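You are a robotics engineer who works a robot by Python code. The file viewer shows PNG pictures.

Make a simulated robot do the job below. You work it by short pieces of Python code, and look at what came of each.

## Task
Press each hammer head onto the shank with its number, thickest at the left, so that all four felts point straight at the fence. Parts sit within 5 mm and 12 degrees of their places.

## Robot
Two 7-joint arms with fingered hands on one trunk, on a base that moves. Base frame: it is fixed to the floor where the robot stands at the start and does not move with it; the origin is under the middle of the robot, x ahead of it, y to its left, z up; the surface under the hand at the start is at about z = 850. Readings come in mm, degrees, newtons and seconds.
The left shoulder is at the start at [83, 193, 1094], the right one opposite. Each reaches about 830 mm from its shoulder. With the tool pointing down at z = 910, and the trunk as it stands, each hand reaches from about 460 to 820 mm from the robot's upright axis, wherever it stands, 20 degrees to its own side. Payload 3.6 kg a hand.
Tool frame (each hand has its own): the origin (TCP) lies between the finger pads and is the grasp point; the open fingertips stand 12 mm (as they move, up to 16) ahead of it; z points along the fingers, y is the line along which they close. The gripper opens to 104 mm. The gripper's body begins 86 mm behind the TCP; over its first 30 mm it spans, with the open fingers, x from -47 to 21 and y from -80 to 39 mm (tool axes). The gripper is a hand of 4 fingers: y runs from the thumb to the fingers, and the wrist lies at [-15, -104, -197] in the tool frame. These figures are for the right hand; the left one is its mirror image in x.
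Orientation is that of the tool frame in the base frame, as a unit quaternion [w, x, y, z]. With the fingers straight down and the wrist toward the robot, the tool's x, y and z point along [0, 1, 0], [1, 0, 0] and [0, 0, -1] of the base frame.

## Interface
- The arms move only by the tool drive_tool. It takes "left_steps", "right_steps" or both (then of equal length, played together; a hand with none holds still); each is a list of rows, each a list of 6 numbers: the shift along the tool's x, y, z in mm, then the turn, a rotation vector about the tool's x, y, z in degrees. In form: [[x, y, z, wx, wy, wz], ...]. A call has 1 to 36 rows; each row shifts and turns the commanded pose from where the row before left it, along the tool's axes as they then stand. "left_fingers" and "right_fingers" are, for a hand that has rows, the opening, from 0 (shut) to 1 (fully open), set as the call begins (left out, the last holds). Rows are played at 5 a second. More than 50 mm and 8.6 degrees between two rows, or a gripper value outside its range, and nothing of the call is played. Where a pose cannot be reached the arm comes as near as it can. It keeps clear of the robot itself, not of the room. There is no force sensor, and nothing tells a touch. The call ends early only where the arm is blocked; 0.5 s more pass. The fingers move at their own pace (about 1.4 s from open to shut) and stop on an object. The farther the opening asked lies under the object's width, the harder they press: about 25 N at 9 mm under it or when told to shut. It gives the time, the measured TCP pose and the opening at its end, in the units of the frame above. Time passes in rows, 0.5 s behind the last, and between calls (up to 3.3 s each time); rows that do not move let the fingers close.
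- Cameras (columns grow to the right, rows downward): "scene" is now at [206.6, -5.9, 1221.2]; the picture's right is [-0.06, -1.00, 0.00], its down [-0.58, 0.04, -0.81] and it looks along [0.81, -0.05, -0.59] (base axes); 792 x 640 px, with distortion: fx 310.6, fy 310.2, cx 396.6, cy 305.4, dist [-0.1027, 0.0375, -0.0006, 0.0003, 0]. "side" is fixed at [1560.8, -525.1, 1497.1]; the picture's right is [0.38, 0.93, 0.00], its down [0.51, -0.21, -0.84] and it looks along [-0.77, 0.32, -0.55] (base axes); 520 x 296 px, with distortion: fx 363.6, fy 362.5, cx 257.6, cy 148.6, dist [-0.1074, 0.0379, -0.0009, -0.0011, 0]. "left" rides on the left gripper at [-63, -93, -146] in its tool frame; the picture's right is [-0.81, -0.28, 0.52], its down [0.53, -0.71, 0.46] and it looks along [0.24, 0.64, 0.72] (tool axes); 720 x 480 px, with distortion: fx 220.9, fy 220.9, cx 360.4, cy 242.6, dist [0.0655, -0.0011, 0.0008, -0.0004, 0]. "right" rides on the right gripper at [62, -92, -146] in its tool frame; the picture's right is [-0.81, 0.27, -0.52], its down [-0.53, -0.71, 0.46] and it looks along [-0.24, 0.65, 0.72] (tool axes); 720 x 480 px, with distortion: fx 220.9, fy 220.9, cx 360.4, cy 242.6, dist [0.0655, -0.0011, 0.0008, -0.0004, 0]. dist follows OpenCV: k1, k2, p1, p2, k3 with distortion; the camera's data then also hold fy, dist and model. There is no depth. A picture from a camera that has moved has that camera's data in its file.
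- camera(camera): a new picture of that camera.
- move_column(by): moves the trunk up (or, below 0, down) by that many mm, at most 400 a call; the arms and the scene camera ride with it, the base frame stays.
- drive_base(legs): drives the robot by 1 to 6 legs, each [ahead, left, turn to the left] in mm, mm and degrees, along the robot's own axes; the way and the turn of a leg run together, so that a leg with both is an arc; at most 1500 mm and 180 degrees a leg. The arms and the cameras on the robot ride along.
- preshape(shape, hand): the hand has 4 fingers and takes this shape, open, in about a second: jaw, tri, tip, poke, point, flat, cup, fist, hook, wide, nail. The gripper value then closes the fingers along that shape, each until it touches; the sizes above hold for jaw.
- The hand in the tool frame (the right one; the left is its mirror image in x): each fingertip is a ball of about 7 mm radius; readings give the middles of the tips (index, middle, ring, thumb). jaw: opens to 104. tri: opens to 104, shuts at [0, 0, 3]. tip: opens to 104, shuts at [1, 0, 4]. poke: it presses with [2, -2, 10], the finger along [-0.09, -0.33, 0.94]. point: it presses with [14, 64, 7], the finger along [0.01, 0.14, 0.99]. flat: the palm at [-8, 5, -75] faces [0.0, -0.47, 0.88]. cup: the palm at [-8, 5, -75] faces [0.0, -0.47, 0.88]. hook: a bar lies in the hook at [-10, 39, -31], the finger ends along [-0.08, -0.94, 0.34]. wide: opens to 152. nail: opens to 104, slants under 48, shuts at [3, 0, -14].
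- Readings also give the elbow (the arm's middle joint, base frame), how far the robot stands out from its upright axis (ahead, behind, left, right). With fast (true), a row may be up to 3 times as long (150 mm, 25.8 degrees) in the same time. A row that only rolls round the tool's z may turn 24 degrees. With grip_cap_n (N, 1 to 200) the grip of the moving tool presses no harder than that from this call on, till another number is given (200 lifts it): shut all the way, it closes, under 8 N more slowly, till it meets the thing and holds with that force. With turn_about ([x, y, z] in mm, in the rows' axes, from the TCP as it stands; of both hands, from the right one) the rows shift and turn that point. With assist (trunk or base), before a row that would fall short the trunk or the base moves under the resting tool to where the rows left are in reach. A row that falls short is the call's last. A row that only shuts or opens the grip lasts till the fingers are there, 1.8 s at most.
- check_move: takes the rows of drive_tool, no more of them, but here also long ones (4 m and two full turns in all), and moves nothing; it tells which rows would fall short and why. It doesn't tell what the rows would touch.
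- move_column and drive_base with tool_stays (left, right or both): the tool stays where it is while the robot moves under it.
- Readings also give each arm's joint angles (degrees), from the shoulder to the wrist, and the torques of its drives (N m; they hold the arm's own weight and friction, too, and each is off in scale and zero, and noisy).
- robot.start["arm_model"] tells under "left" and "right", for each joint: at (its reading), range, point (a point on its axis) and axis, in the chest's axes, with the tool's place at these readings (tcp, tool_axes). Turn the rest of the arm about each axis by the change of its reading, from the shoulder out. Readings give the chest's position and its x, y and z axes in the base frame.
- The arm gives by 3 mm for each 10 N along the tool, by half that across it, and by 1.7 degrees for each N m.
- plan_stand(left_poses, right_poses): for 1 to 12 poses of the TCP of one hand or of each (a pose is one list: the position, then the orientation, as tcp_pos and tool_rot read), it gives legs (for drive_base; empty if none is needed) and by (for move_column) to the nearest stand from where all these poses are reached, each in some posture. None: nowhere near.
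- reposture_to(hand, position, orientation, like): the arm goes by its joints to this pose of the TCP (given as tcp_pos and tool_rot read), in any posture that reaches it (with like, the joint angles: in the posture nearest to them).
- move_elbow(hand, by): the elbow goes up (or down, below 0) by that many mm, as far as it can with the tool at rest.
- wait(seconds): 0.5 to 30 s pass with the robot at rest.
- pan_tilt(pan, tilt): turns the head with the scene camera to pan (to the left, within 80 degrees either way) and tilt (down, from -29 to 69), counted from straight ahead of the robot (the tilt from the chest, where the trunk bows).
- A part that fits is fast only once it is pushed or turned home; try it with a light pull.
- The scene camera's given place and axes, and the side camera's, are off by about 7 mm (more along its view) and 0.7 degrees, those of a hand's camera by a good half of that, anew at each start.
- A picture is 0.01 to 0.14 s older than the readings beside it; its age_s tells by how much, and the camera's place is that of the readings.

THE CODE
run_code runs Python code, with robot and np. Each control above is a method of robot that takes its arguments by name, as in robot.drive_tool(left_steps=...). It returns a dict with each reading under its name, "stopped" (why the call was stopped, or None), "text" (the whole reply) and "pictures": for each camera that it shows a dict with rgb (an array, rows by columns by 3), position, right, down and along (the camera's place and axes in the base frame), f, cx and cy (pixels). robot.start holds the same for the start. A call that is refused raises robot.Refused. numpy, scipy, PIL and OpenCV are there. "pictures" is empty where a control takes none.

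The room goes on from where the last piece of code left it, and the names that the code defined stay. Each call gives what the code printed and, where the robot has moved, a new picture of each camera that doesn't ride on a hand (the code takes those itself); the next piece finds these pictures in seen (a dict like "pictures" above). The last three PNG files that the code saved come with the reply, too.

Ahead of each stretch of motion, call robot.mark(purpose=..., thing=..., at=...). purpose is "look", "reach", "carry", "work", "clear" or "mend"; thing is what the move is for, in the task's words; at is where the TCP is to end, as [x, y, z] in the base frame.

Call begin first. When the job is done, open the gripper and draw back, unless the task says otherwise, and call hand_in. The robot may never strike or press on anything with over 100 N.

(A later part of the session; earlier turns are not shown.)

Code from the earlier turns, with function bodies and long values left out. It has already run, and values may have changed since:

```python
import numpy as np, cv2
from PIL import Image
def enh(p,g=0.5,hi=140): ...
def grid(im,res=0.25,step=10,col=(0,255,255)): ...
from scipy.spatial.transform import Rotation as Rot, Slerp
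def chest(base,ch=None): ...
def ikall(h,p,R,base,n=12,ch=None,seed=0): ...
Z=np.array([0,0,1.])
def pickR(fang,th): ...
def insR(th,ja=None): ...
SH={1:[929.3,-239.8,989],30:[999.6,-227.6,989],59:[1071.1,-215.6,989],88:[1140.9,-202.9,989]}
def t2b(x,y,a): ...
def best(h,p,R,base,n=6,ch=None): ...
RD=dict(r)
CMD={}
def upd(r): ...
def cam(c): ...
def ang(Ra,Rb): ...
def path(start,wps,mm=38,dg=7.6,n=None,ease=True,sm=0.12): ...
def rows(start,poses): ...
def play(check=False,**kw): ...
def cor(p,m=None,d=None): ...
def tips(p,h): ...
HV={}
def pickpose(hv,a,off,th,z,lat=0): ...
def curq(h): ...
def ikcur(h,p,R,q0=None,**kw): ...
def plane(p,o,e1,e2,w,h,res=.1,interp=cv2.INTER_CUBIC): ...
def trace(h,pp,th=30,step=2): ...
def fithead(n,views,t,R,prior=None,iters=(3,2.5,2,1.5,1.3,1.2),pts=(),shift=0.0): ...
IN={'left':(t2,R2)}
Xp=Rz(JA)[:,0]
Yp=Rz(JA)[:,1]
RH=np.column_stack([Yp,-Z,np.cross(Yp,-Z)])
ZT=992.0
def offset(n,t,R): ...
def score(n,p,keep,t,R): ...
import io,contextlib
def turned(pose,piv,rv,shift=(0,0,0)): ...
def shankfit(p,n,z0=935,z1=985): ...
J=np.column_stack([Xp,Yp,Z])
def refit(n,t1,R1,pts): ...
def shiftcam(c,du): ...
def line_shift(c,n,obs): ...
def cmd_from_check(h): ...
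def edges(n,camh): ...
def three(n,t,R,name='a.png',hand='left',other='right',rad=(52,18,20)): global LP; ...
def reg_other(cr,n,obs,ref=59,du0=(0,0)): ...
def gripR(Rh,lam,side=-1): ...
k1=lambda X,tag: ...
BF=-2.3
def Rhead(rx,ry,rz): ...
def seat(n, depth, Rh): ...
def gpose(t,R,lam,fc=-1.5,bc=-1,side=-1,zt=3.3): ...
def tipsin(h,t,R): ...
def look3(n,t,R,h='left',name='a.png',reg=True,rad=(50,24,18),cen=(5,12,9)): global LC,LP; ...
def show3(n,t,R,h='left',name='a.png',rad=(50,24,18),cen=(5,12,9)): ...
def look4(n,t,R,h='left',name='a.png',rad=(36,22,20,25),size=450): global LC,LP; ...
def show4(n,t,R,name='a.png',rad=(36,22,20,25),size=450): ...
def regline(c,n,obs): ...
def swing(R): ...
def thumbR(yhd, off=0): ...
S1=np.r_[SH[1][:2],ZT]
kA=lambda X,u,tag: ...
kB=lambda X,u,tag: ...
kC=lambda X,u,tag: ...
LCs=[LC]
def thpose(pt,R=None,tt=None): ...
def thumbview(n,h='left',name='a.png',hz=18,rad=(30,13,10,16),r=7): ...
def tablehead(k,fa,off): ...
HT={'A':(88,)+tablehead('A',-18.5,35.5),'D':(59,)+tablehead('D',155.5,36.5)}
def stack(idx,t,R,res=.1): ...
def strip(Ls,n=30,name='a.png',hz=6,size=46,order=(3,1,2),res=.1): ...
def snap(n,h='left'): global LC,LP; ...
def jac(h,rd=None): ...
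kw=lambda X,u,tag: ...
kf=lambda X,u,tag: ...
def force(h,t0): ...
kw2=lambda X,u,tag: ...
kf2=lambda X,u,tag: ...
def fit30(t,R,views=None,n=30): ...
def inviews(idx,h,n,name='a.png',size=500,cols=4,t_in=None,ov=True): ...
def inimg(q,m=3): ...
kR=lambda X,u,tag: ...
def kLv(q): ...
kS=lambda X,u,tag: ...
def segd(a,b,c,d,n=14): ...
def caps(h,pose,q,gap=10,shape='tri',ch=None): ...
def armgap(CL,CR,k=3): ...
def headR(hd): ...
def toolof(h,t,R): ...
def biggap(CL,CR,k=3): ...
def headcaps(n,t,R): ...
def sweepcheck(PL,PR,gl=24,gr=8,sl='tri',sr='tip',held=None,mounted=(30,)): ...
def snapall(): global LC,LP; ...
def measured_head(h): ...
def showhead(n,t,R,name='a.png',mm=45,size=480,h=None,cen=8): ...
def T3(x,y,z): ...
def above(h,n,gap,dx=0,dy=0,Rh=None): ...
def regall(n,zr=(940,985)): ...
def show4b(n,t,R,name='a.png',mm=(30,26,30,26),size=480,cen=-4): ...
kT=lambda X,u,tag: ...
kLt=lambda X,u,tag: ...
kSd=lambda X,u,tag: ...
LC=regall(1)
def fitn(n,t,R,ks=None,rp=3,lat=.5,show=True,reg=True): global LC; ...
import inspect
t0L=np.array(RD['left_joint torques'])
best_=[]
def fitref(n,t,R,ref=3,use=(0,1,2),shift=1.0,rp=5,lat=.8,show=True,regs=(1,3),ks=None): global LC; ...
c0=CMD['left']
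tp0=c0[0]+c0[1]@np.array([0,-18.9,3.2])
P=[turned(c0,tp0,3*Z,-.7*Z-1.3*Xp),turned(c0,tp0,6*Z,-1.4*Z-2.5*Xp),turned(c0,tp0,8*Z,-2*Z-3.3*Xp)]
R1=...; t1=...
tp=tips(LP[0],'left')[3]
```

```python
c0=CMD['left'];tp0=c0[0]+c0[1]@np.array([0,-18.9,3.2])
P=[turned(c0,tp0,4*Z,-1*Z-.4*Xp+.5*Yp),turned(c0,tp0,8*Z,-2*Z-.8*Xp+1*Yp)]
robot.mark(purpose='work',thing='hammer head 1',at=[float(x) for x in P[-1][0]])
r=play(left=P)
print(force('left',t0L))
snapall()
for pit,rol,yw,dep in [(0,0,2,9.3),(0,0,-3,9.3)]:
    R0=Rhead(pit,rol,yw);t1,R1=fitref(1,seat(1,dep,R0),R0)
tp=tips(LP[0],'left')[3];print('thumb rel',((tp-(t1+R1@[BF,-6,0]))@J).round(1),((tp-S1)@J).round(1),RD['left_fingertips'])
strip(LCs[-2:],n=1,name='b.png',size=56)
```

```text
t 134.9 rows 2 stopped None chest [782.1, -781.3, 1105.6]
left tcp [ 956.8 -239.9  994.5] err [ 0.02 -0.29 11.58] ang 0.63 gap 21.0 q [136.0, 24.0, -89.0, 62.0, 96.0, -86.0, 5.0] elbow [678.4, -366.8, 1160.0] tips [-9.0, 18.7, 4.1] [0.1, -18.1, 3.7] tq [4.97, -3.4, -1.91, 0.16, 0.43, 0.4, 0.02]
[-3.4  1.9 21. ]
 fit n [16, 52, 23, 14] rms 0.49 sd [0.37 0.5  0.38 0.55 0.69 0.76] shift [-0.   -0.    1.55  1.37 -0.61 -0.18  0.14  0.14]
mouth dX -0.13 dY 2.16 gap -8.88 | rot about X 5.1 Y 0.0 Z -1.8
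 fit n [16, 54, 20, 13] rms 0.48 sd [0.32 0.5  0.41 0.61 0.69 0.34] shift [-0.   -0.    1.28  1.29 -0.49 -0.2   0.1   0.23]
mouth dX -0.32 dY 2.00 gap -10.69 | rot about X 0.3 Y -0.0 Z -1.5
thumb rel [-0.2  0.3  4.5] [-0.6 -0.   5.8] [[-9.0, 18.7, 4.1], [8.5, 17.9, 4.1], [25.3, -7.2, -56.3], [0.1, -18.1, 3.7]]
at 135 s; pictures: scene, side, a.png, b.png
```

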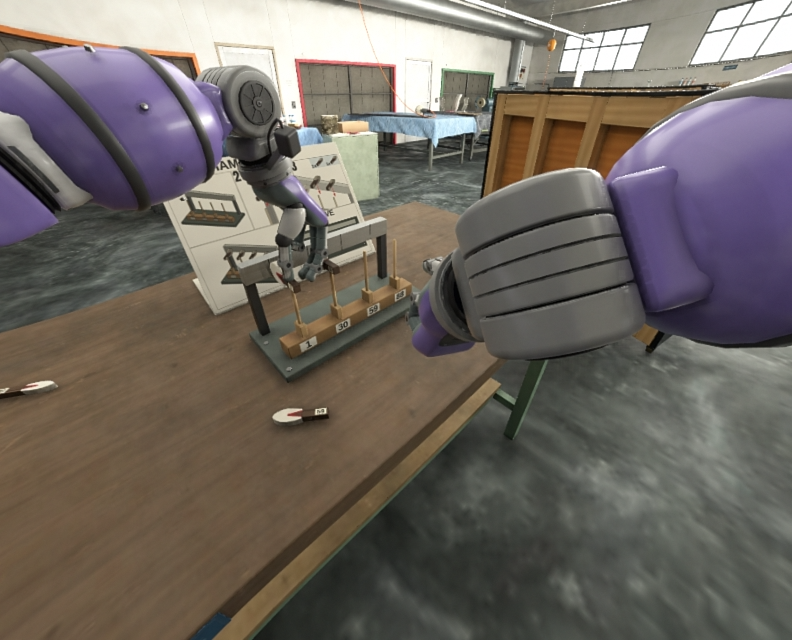

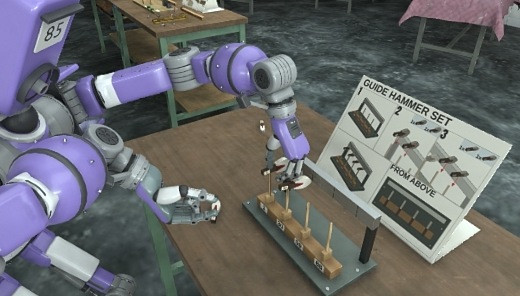

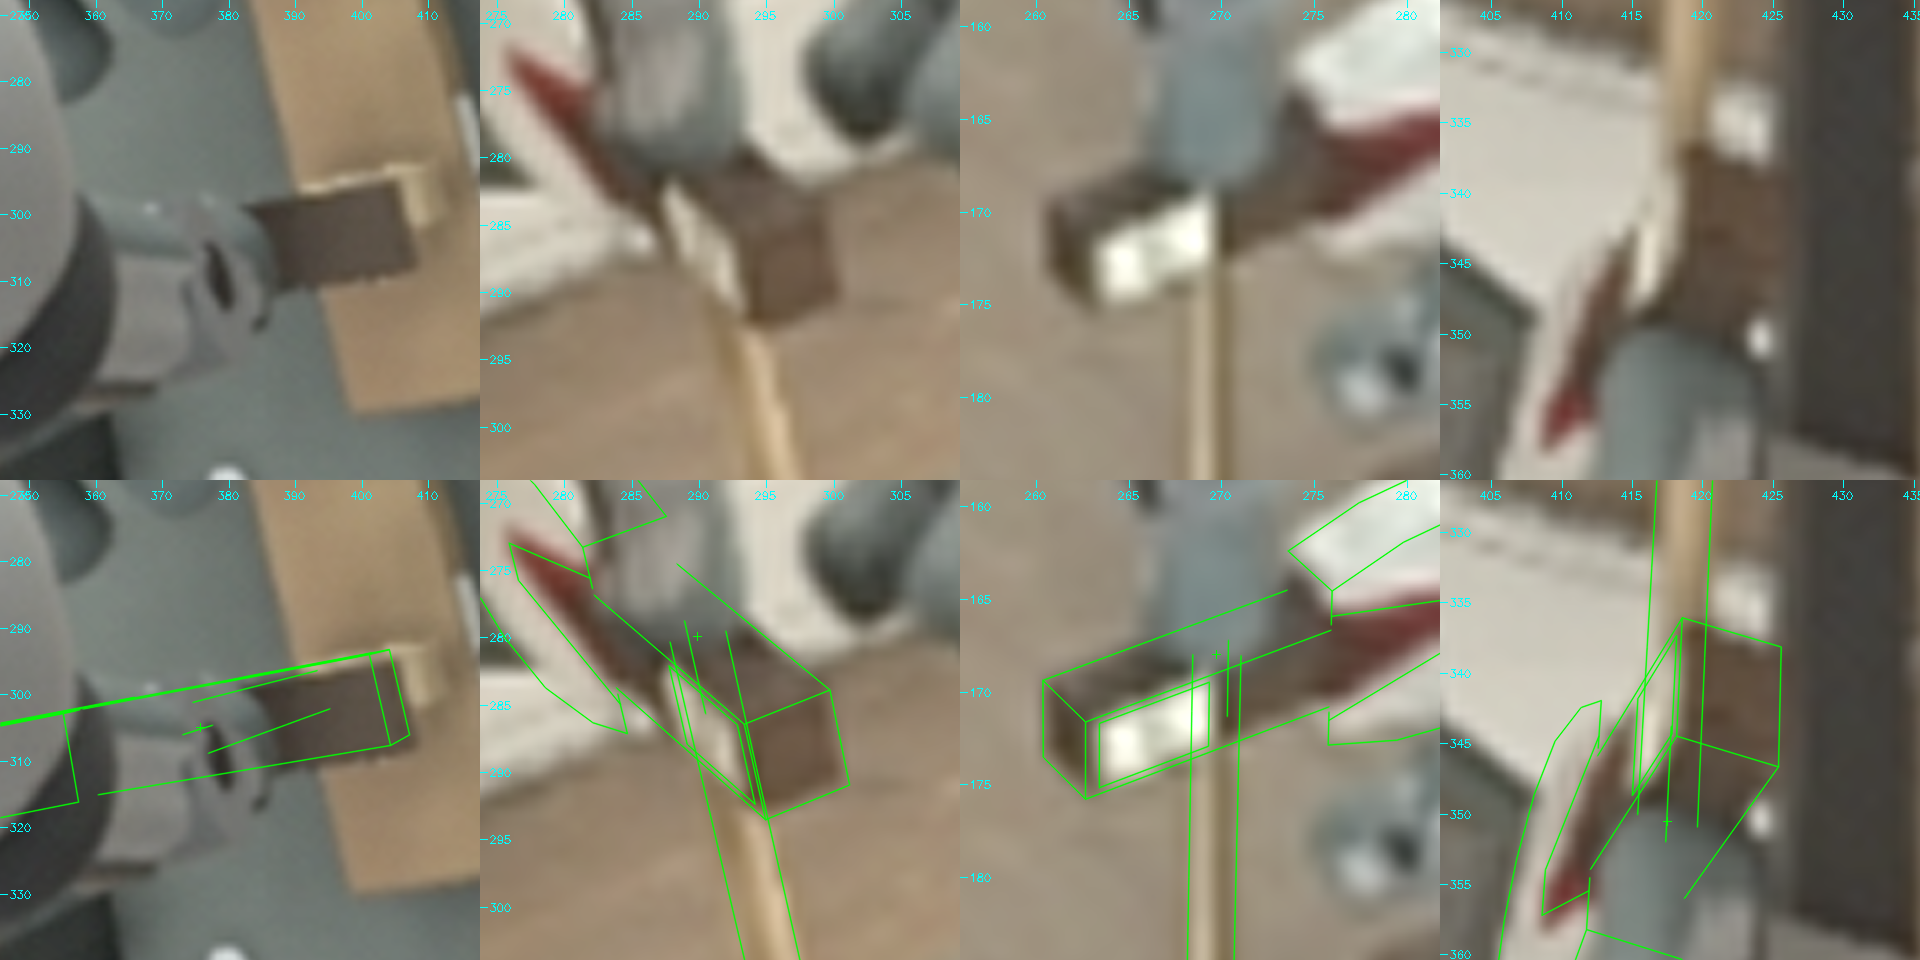

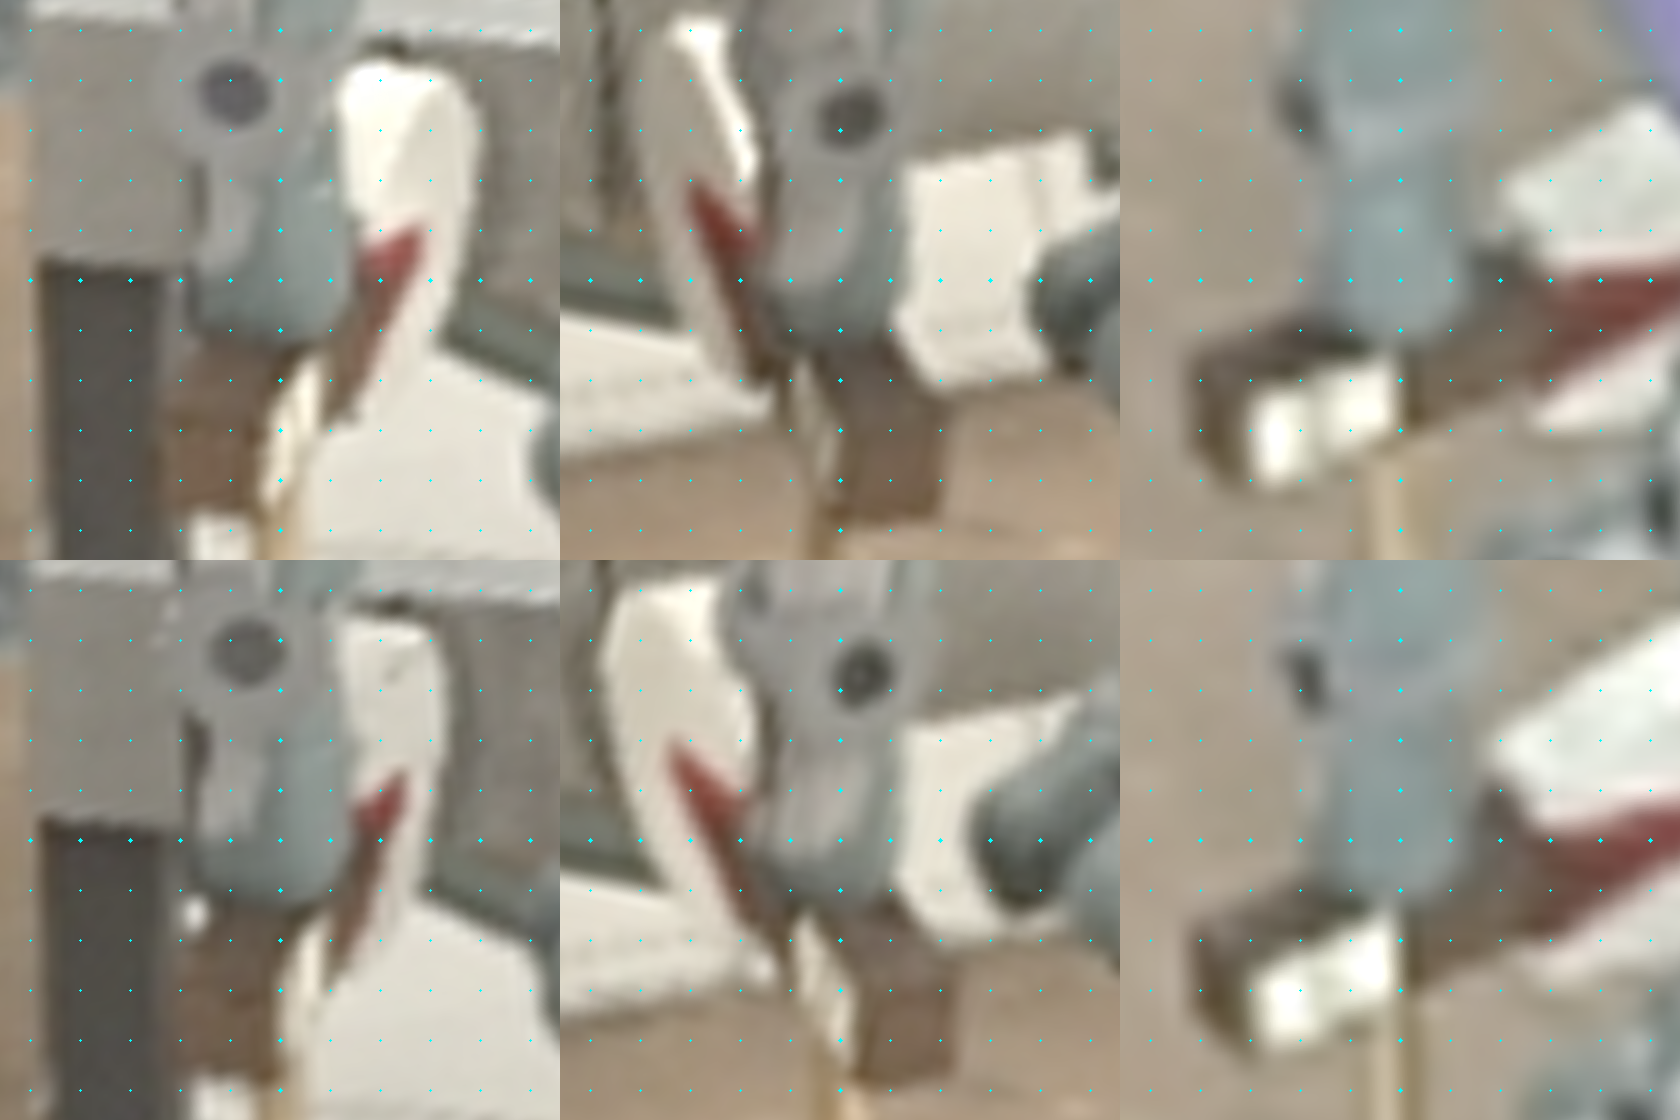

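```python
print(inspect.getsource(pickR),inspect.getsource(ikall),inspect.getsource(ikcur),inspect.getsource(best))
pA=pickpose(HV['A'],-18.5,-35.5,30,861,1.5);print(pA[0],pA[1].round(2),HT['A'] if 'A' in HT else HT.keys())
hA=(pA[0]+60*Z,pA[1])
up=(CMD['left'][0]+55*Z-8*Xp,CMD['left'][1])
q=curq('left')
P=path(up,[(hA[0]*.25+up[0]*.75+50*Z,Slerp([0,1],Rot.from_matrix([up[1],hA[1]]))(.25).as_matrix()),hA],mm=42,dg=7.8)
print(len(P),ang(up[1],hA[1]));trace('left',[up]+P+[pA])
```

```text
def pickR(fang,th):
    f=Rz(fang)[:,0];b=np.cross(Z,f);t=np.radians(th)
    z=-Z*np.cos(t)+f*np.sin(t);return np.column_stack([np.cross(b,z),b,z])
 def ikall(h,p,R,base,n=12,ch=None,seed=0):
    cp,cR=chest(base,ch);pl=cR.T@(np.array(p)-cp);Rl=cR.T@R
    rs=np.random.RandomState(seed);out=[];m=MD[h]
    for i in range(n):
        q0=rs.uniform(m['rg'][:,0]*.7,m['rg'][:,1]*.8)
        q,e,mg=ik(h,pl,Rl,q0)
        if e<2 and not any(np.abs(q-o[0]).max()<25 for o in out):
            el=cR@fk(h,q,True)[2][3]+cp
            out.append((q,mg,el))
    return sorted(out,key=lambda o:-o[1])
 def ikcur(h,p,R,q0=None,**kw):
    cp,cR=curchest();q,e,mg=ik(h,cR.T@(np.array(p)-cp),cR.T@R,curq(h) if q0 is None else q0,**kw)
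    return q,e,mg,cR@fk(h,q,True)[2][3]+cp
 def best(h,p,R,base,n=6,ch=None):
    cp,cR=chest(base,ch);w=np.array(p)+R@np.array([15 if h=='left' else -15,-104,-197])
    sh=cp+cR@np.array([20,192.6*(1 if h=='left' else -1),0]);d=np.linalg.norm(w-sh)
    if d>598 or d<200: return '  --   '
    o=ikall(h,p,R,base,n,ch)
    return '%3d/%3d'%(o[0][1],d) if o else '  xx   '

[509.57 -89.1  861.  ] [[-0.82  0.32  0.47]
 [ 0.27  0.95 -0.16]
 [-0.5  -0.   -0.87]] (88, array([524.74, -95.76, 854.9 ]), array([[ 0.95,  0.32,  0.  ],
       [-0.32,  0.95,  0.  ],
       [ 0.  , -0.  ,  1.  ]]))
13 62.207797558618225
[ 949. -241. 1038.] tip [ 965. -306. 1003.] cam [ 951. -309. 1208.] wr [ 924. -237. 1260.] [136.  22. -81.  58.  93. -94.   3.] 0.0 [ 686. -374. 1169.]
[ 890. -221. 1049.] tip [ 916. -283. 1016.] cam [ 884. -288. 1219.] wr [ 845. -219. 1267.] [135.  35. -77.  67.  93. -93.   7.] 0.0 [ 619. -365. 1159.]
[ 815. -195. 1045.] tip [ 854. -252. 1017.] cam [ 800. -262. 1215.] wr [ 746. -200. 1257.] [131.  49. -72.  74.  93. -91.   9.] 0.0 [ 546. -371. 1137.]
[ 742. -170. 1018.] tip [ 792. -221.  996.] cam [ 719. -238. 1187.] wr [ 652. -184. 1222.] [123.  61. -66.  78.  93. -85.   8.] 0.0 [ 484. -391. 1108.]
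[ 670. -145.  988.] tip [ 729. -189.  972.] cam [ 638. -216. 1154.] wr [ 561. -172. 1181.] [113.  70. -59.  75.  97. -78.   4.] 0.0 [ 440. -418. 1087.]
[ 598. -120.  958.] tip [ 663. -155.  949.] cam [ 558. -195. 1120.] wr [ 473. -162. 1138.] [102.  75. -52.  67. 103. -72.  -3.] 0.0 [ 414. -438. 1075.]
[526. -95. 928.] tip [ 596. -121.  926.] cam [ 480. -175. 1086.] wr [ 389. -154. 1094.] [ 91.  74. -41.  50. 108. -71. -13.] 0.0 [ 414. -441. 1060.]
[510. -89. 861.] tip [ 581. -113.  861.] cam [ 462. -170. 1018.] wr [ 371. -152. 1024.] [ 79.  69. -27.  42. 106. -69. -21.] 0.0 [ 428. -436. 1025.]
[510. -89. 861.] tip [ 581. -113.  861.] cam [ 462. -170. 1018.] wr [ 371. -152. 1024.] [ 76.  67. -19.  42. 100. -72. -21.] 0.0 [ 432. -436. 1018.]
at 135 s; pictures: none, as the robot has not moved
```

```python
def inhand(th,fg,ng=3.5):
    # head pose in the tool frame for a tip pinch on the tail
    Rt=insR(th);Ri=Rt.T@RH
    tipc=np.array([0,0,3.2]);return tipc-Ri@np.array([fg,0,ng]),Ri
print(inhand(30,-14.5),IN['right'])
def handcaps(h,pose,gap,shape):
    C=caps(h,pose,curq(h),gap,shape);return {k:v for k,v in C.items() if k not in('upper','fore','wrist')}
t=np.array([0,0,1000.]);R=RH
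for th in (30,45,55):
  for fg in (-15,-18.5):
    ti,Ri=inhand(th,fg);Rg=R@Ri.T;pg=t-Rg@ti
    G=handcaps('left',(pg,Rg),12,'tip');s='th %d fg %.1f:'%(th,fg)
    for lam,fc in [(-3,-1),(-3,1),(-10,-1),(-10,1)]:
        tk=gpose(t,R,lam,fc=fc,bc=-1.5,side=1,zt=3.6)
        s+='  %s/%s'%(armgap(G,handcaps('right',tk,10,'tri'),1)[0][0],armgap(G,handcaps('right',tk,25,'tri'),1))
    print(s)
ti,Ri=inhand(30,-14.5);Rg=R@Ri.T;pg=t-Rg@ti
print('old',armgap(handcaps('right',(pg,Rg),12,'tip'),handcaps('left',gpose(t,R,-3,fc=-.8,bc=-1.5,side=-1,zt=3.6),10,'tri'),3))
```

```text
(array([-10.81,   0.  ,  13.48]), array([[-0.87,  0.  , -0.5 ],
       [ 0.  ,  1.  ,  0.  ],
       [ 0.5 ,  0.  , -0.87]])) (array([-9.67, -1.08, 13.53]), array([[-0.86, -0.01, -0.5 ],
       [-0.04,  1.  ,  0.07],
       [ 0.5 ,  0.08, -0.86]]))
th 30 fg -15.0:  -3/[(1, 'thumb', 'f0b')]  -1/[(3, 'thumb', 'f0b')]  -2/[(2, 'thumb', 'f0b')]  -1/[(3, 'thumb', 'f0b')]
th 30 fg -18.5:  0/[(4, 'thumb', 'f0b')]  1/[(5, 'thumb', 'f0b')]  0/[(4, 'thumb', 'f0b')]  1/[(6, 'thumb', 'f0b')]
th 45 fg -15.0:  -2/[(4, 'thumb', 'f0b')]  -1/[(5, 'thumb', 'f0b')]  -2/[(4, 'thumb', 'f0b')]  -1/[(5, 'thumb', 'f0b')]
th 45 fg -18.5:  0/[(6, 'thumb', 'f0b')]  2/[(7, 'thumb', 'f0b')]  0/[(6, 'thumb', 'f0b')]  2/[(7, 'thumb', 'f0b')]
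th 55 fg -15.0:  -1/[(5, 'thumb', 'f0b')]  0/[(6, 'thumb', 'f0b')]  -1/[(5, 'thumb', 'f0b')]  0/[(5, 'thumb', 'f0b')]
th 55 fg -18.5:  0/[(6, 'thumb', 'f0b')]  2/[(7, 'thumb', 'f0b')]  0/[(6, 'thumb', 'f0b')]  2/[(7, 'thumb', 'f0b')]
old [(3, 'thumb', 'thumb'), (5, 'thumb', 'f0b'), (7, 'f0b', 'f0b')]
at 135 s; pictures: none, as the robot has not moved
```

```python
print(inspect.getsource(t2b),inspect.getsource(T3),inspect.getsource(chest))
b0=RD['robot x, y, heading'];print(b0)
for th in (30,45):
    pA=pickpose(HV['A'],-18.5,-39.5,th,860.5,1.5);print(th,best('left',*pA,b0,n=10))
def setpose(n,side,gap=5): return gpose(seat(n,-gap,RH),RH,-3,fc=-.8,bc=-1.5,side=side,zt=3.6)
def presspose(n,side): return thpose(np.r_[SH[n][:2],1000],thumbR(0 if side<0 else 180,14))
for hd in (55,65,75,85,95):
  for x in (350,420,490,560,630):
    b=t2b(x,-315,hd)
    print(hd,x,'R88',best('right',*setpose(88,1),b),best('right',*presspose(88,1),b),'L59',best('left',*setpose(59,-1),b),best('left',*presspose(59,-1),b),'RpickD',[best('right',*pickpose(HV['D'],155.5,-36.5,th,861,1.5),b) for th in (30,45)])
```

```text
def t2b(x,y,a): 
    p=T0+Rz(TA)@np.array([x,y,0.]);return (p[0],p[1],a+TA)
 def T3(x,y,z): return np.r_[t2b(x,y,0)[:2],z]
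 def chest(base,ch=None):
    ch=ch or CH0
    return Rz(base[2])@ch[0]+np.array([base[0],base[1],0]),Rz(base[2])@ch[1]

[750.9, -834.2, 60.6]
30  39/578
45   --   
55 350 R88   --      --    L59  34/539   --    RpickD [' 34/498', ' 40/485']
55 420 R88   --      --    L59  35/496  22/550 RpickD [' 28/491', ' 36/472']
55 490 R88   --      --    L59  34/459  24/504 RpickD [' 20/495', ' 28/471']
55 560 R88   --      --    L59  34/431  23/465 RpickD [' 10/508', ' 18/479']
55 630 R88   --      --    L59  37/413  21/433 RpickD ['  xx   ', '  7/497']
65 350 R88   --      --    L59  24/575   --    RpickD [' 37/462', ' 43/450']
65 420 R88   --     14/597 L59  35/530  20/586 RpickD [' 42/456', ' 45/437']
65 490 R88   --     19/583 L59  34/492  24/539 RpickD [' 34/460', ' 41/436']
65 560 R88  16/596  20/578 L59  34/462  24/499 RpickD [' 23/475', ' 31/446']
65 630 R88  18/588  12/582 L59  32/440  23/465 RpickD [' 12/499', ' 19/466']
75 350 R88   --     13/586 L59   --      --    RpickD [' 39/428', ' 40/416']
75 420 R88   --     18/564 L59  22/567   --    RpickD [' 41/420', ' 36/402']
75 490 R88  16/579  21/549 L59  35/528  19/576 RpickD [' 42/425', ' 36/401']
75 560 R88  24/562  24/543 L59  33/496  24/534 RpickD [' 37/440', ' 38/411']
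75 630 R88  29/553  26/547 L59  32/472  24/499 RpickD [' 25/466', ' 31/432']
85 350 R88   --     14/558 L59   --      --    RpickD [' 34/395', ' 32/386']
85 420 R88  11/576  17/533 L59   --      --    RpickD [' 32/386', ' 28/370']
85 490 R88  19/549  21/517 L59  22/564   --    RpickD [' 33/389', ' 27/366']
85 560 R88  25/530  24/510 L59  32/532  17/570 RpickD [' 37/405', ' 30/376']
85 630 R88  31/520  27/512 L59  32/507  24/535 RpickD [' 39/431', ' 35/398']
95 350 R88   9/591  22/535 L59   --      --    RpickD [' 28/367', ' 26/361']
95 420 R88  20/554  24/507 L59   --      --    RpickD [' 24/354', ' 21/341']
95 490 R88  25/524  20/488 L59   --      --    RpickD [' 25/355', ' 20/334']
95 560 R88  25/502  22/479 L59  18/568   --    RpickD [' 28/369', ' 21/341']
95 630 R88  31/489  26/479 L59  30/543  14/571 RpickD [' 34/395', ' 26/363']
at 135 s; pictures: none, as the robot has not moved
```

```python
THA=35
pA=pickpose(HV['A'],-18.5,-39.5,THA,860.5,1.5);print(best('left',*pA,b0,n=10),pA[0])
hA=(pA[0]+62*Z,pA[1])
c0=CMD['left']
P0=[(c0[0]+5*Z,c0[1]),(c0[0]+14*Z-1*Xp,c0[1]),(c0[0]+34*Z-3*Xp,c0[1])]
s=P0[-1];sl=Slerp([0,1],Rot.from_matrix([s[1],hA[1]]))
P1=path(s,[(s[0]+32*Z-22*Xp,sl(.06).as_matrix()),(hA[0]*.33+s[0]*.67+72*Z,sl(.36).as_matrix()),hA],mm=44,dg=7.8,ease=False)
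P1=P1[:-1]+[((P1[-2][0]*.3+P1[-1][0]*.7),Slerp([0,1],Rot.from_matrix([P1[-2][1],P1[-1][1]]))(.7).as_matrix()),P1[-1]]
P=P0+P1
print(len(P),[round(np.linalg.norm(r_[:3])) for r_ in rows(c0,P)])
sweepcheck(P[1:9],[CMD['right']]*8,gl=21,gr=18,mounted=(1,30))
play(left=P+path(hA,[pA]),check=True)
```

```text
32/590 [505.43 -87.72 860.5 ]
16 [5, 9, 20, 38, 40, 42, 42, 42, 43, 43, 43, 43, 43, 43, 30, 13]
L[ 956. -240.  997.] R[1065. -417. 1035.] e0/0 m25/8 arms [(164, 'cam', 'thumb')] env [(-2, 'thumb', '1wood')] [(159, 'f0b', '30wood')]
L[ 954. -240. 1017.] R[1065. -417. 1035.] e0/0 m22/8 arms [(177, 'cam', 'thumb')] env [(12, 'f1b', '1feltU')] [(159, 'f0b', '30wood')]
L[ 924. -237. 1041.] R[1065. -417. 1035.] e0/0 m21/8 arms [(199, 'f0a', 'thumb')] env [(17, 'f1b', '1feltU')] [(159, 'f0b', '30wood')]
L[ 887. -224. 1050.] R[1065. -417. 1035.] e0/0 m22/8 arms [(233, 'f0a', 'thumb')] env [(38, 'f0b', '1feltU')] [(159, 'f0b', '30wood')]
L[ 848. -208. 1054.] R[1065. -417. 1035.] e0/0 m23/8 arms [(272, 'f0b', 'thumb')] env [(40, 'f1b', 'fence')] [(159, 'f0b', '30wood')]
L[ 809. -193. 1050.] R[1065. -417. 1035.] e0/0 m25/8 arms [(275, 'upper', 'upper')] env [(54, 'f0b', 'fence')] [(159, 'f0b', '30wood')]
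L[ 771. -178. 1040.] R[1065. -417. 1035.] e0/0 m27/8 arms [(275, 'upper', 'upper')] env [(79, 'f0b', 'fence')] [(159, 'f0b', '30wood')]
L[ 733. -165. 1025.] R[1065. -417. 1035.] e0/0 m30/8 arms [(275, 'upper', 'upper')] env [(110, 'f0b', 'fence')] [(159, 'f0b', '30wood')]
every row is in reach
left fingertips at the last pose, as now bent (base frame): [[520.0, -75.0, 858.0], [506.0, -70.0, 847.0], [453.0, -79.0, 887.0], [501.0, -107.0, 853.0]]
at 135 s; pictures: scene, side
```

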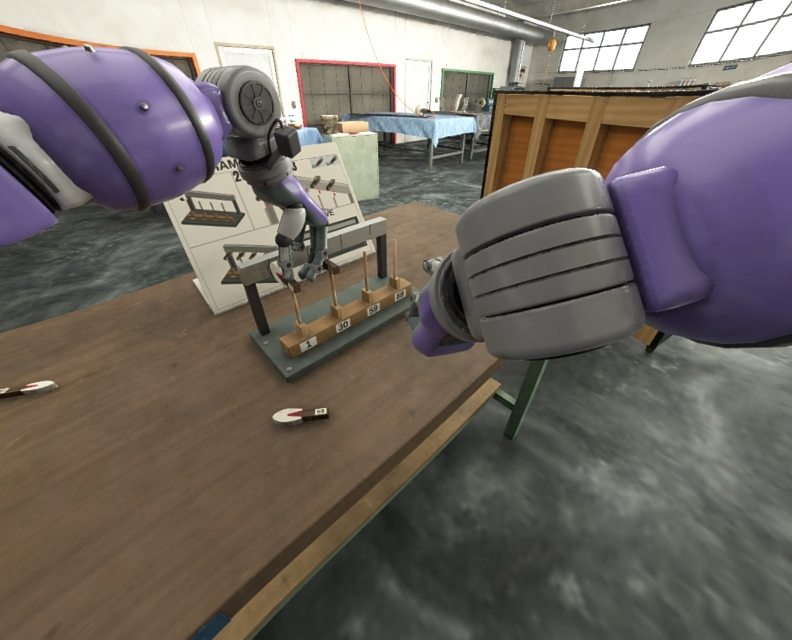

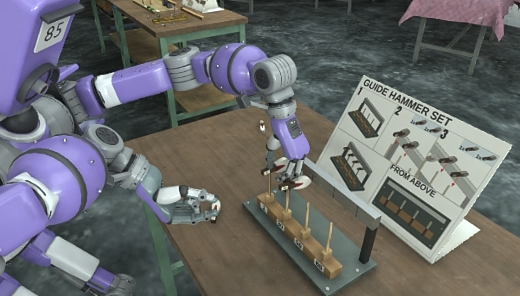

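```python
robot.mark(purpose='clear',thing='hammer head 1',at=[float(x) for x in P0[-1][0]])
play(left=P0)
snapall()
for pit,rol,yw,dep in [(0,0,-1,9.5)]:
    R0=Rhead(pit,rol,yw);t1,R1=fitref(1,seat(1,dep,R0),R0)
ok=abs(swing(R1)[1])<5 and swing(R1)[0]<7
print(swing(R1),ok)
if ok:
    robot.mark(purpose='reach',thing='hammer head 88',at=[float(x) for x in pA[0]])
    P1=path(s,[(s[0]+32*Z-22*Xp,sl(.06).as_matrix()),(hA[0]*.33+s[0]*.67+72*Z,sl(.36).as_matrix()),hA],mm=44,dg=7.8)
    play(left=P1)
    upd(robot.preshape(shape='tip',hand='left'));print(RD['left_tcp_pos'],RD['left_fingertips'])
    snapall();Image.fromarray(LP[0]['rgb']).save('c.png')
```

```text
t 136.0 rows 3 stopped None chest [783.2, -779.8, 1104.8]
left tcp [ 951.4 -240.7 1016.2] err [-2.43 -0.54 -0.72] ang 0.66 gap 18.5 q [138.0, 24.0, -90.0, 61.0, 98.0, -87.0, 4.0] elbow [676.3, -370.3, 1173.1] tips [-9.0, 18.7, 4.1] [-1.7, -15.5, 2.8] tq [15.97, -1.14, 3.69, -1.2, 0.17, 0.49, -0.1]
 fit n [18, 44, 25, 14] rms 0.41 sd [0.42 0.53 0.67 1.39 0.94 0.87] shift [ 0.    0.    0.83 -0.68  0.01  0.38  0.08  0.17]
mouth dX -0.23 dY 1.69 gap -7.92 | rot about X 1.3 Y -1.5 Z 0.2
(np.float64(1.950855506249002), np.float64(0.18122072499827216), array([-1.26,  1.49,  0.  ])) True
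t 139.0 rows 13 stopped None chest [782.5, -779.5, 1113.6]
left tcp [504.8 -89.3 919.4] err [-0.63 -1.58 -3.1 ] ang 0.87 gap 20.4 q [106.0, 73.0, -70.0, 35.0, 132.0, -71.0, -25.0] elbow [428.3, -424.8, 1079.4] tips [-9.0, 18.7, 4.1] [-0.3, -17.6, 3.1] tq [7.55, 5.16, 2.49, -0.04, 0.85, 0.49, -0.09]
[504.5, -89.7, 919.3] [[-0.4, 56.4, 3.2], [8.4, -3.0, -43.8], [25.3, -7.2, -56.3], [0.3, -57.5, 2.2]]
at 140 s; pictures: scene, side, a.png, c.png
```

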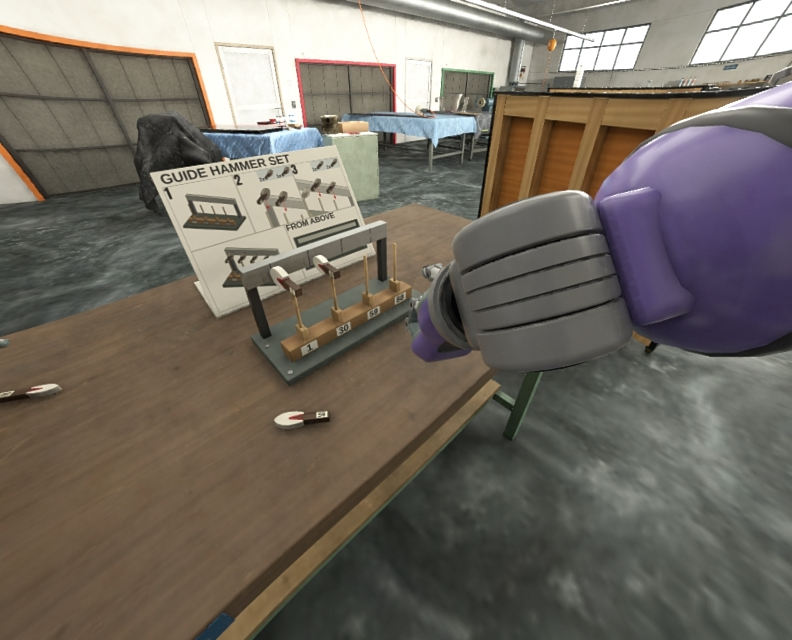

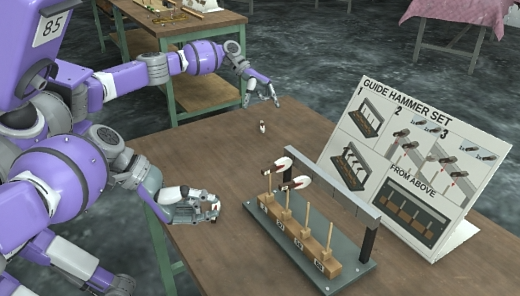

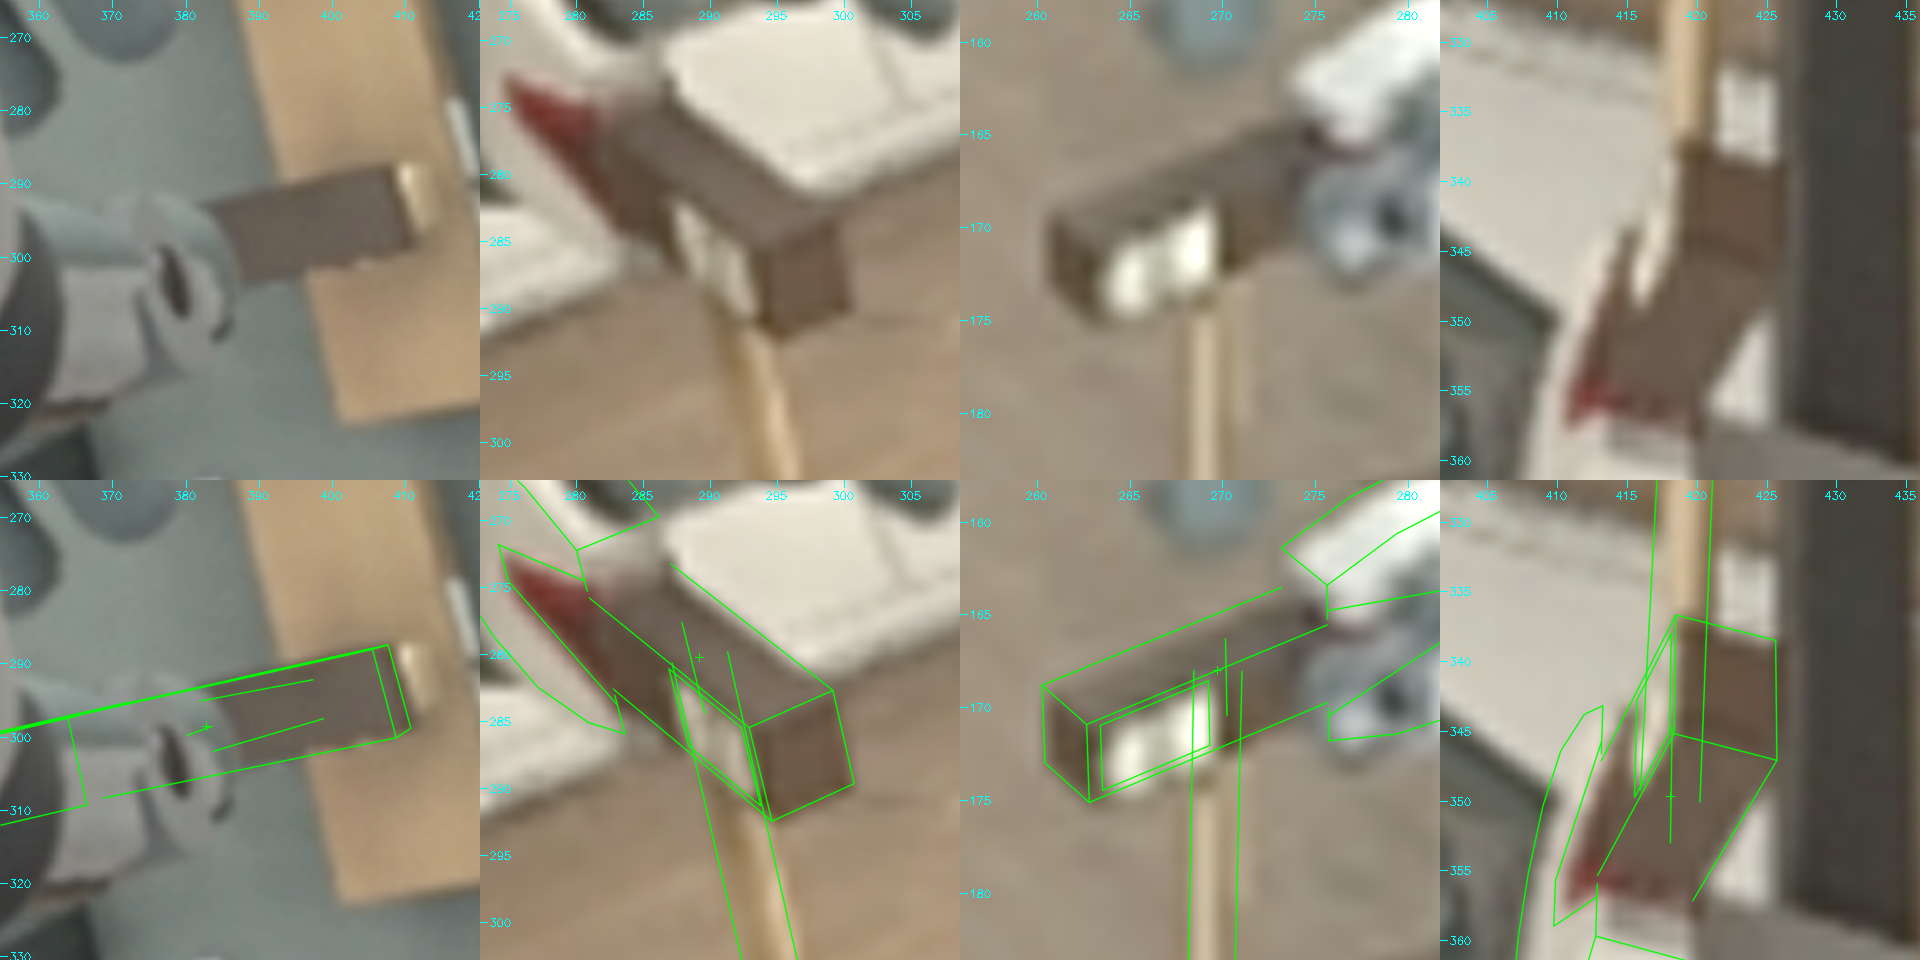

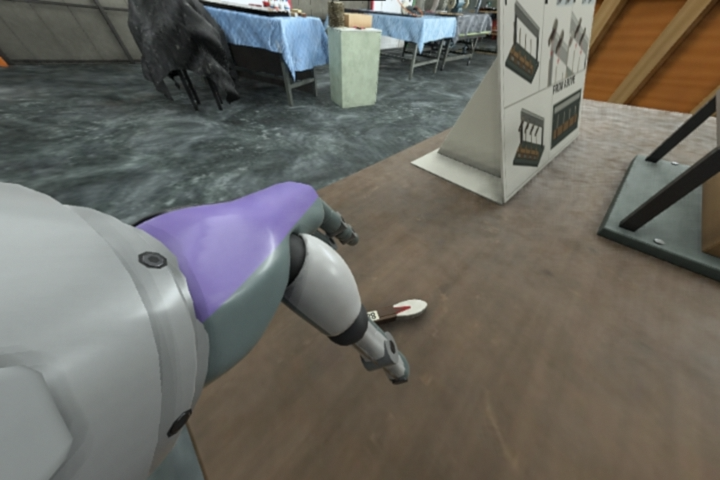

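```python
sync_l=CMD['left']
Ls=[[cor(cam(k)) for k in('scene','side','right')] for i in range(3)]
for L in Ls:
  for n in (1,30):
    S_=np.r_[SH[n][:2],ZT];R0=RH
    with contextlib.redirect_stdout(io.StringIO()):
        t,R=fithead(n,[(L[0],kT),(L[1],kSd),(L[2],kT)],seat(n,9,RH),RH,iters=(2.5,2,1.5,1.2),shift=.6,prior=lambda t,R:np.r_[np.degrees(Rot.from_matrix(R@R0.T).as_rotvec())/4,((t+R@[BF,6,0]-S_)@J)[:2]/1.0])
    print(n,end=' ');offset(n,t,R)
ims=[]
for n in (1,30):
    S_=np.r_[SH[n][:2],ZT];row=[]
    for c in Ls[0]:
        im=plane(enh(c,.62,200),S_+14*Yp,Yp,Z,100,50,.15);row.append(grid(np.clip(im,0,255).astype(np.uint8),.15,5))
    ims.append(np.hstack(row))
Image.fromarray(np.vstack(ims)).save('a.png')
```

```text
1 mouth dX -0.45 dY 3.11 gap -8.95 | rot about X 1.5 Y 0.1 Z -0.1
30 mouth dX 0.24 dY 3.18 gap -9.43 | rot about X -3.6 Y -1.9 Z -5.3
1 mouth dX -0.44 dY 3.07 gap -8.94 | rot about X 1.4 Y -0.1 Z -0.0
30 mouth dX -0.44 dY 3.17 gap -8.89 | rot about X -2.6 Y -2.1 Z -3.6
1 mouth dX -0.44 dY 3.10 gap -8.94 | rot about X 1.5 Y -0.1 Z -0.0
30 mouth dX 0.27 dY 3.16 gap -9.42 | rot about X -3.6 Y -1.9 Z -5.4
at 140 s; pictures: a.png
```

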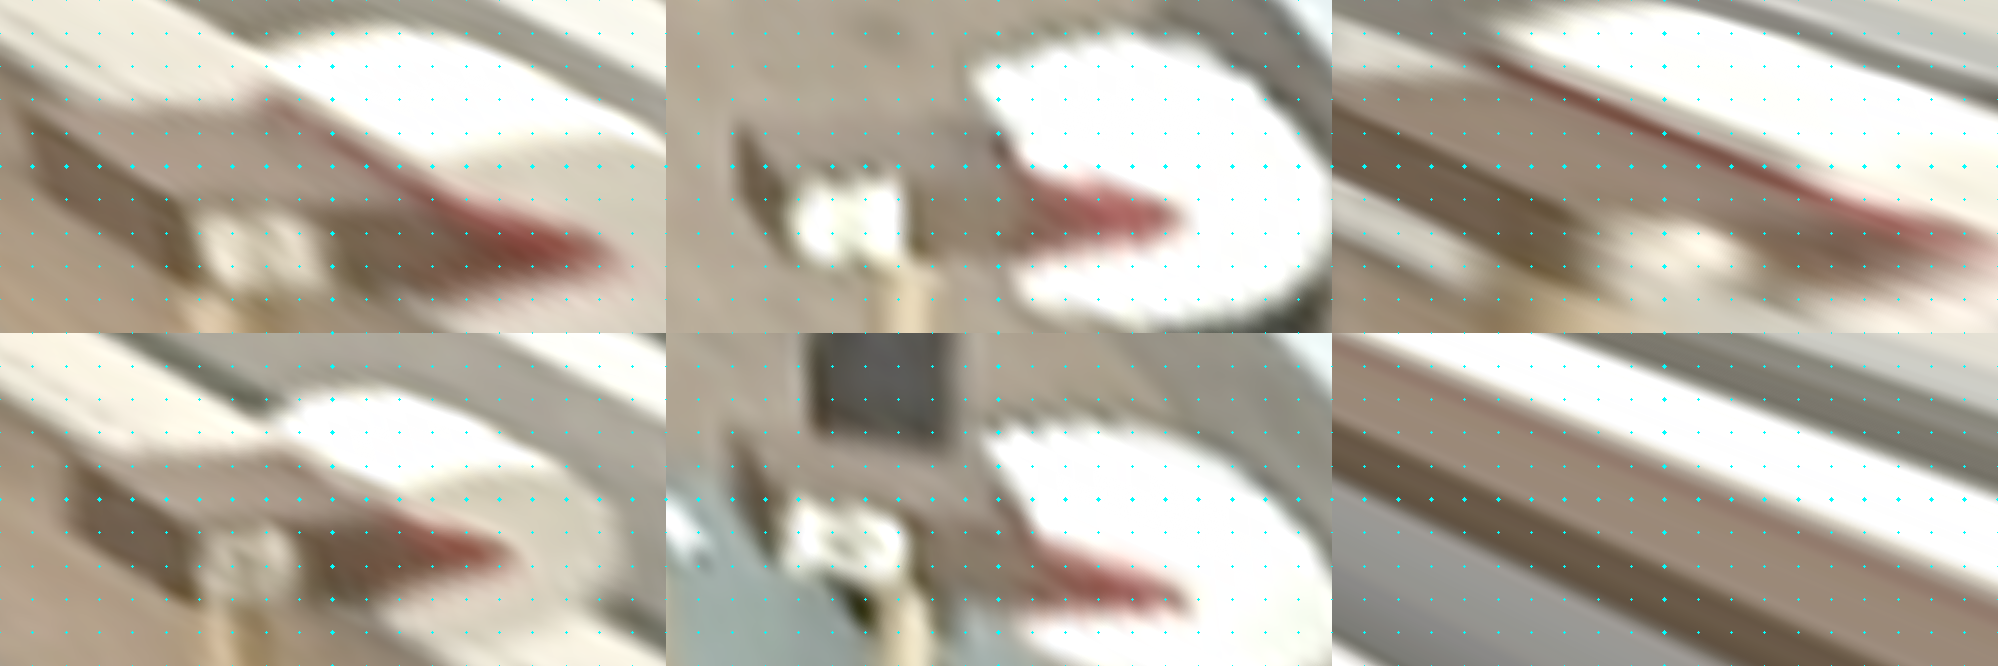

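```python
def strip2(Ls,n,name='a.png',order=(3,1,2),size=90,res=.2,dy=14):
    S_=np.r_[SH[n][:2],ZT]+dy*Yp;cols=[]
    for L in Ls:
        col=[]
        for k in order:
            c=L[k];d=S_-c['position'];d/=np.linalg.norm(d);u=np.cross(d,Z);u/=np.linalg.norm(u);v=np.cross(u,d)
            im=plane(enh(c,.75,230),S_,u,v,size,size,res);col.append(grid(np.clip(im,0,255).astype(np.uint8),res,10))
        cols.append(np.vstack(col))
    Image.fromarray(np.hstack(cols)).save(name)
print(len(LCs))
strip2([LCs[-9],LCs[-7],LCs[-6],LCs[-5],LCs[-1]],30,res=.23)
```

```text
32
at 140 s; pictures: a.png
```

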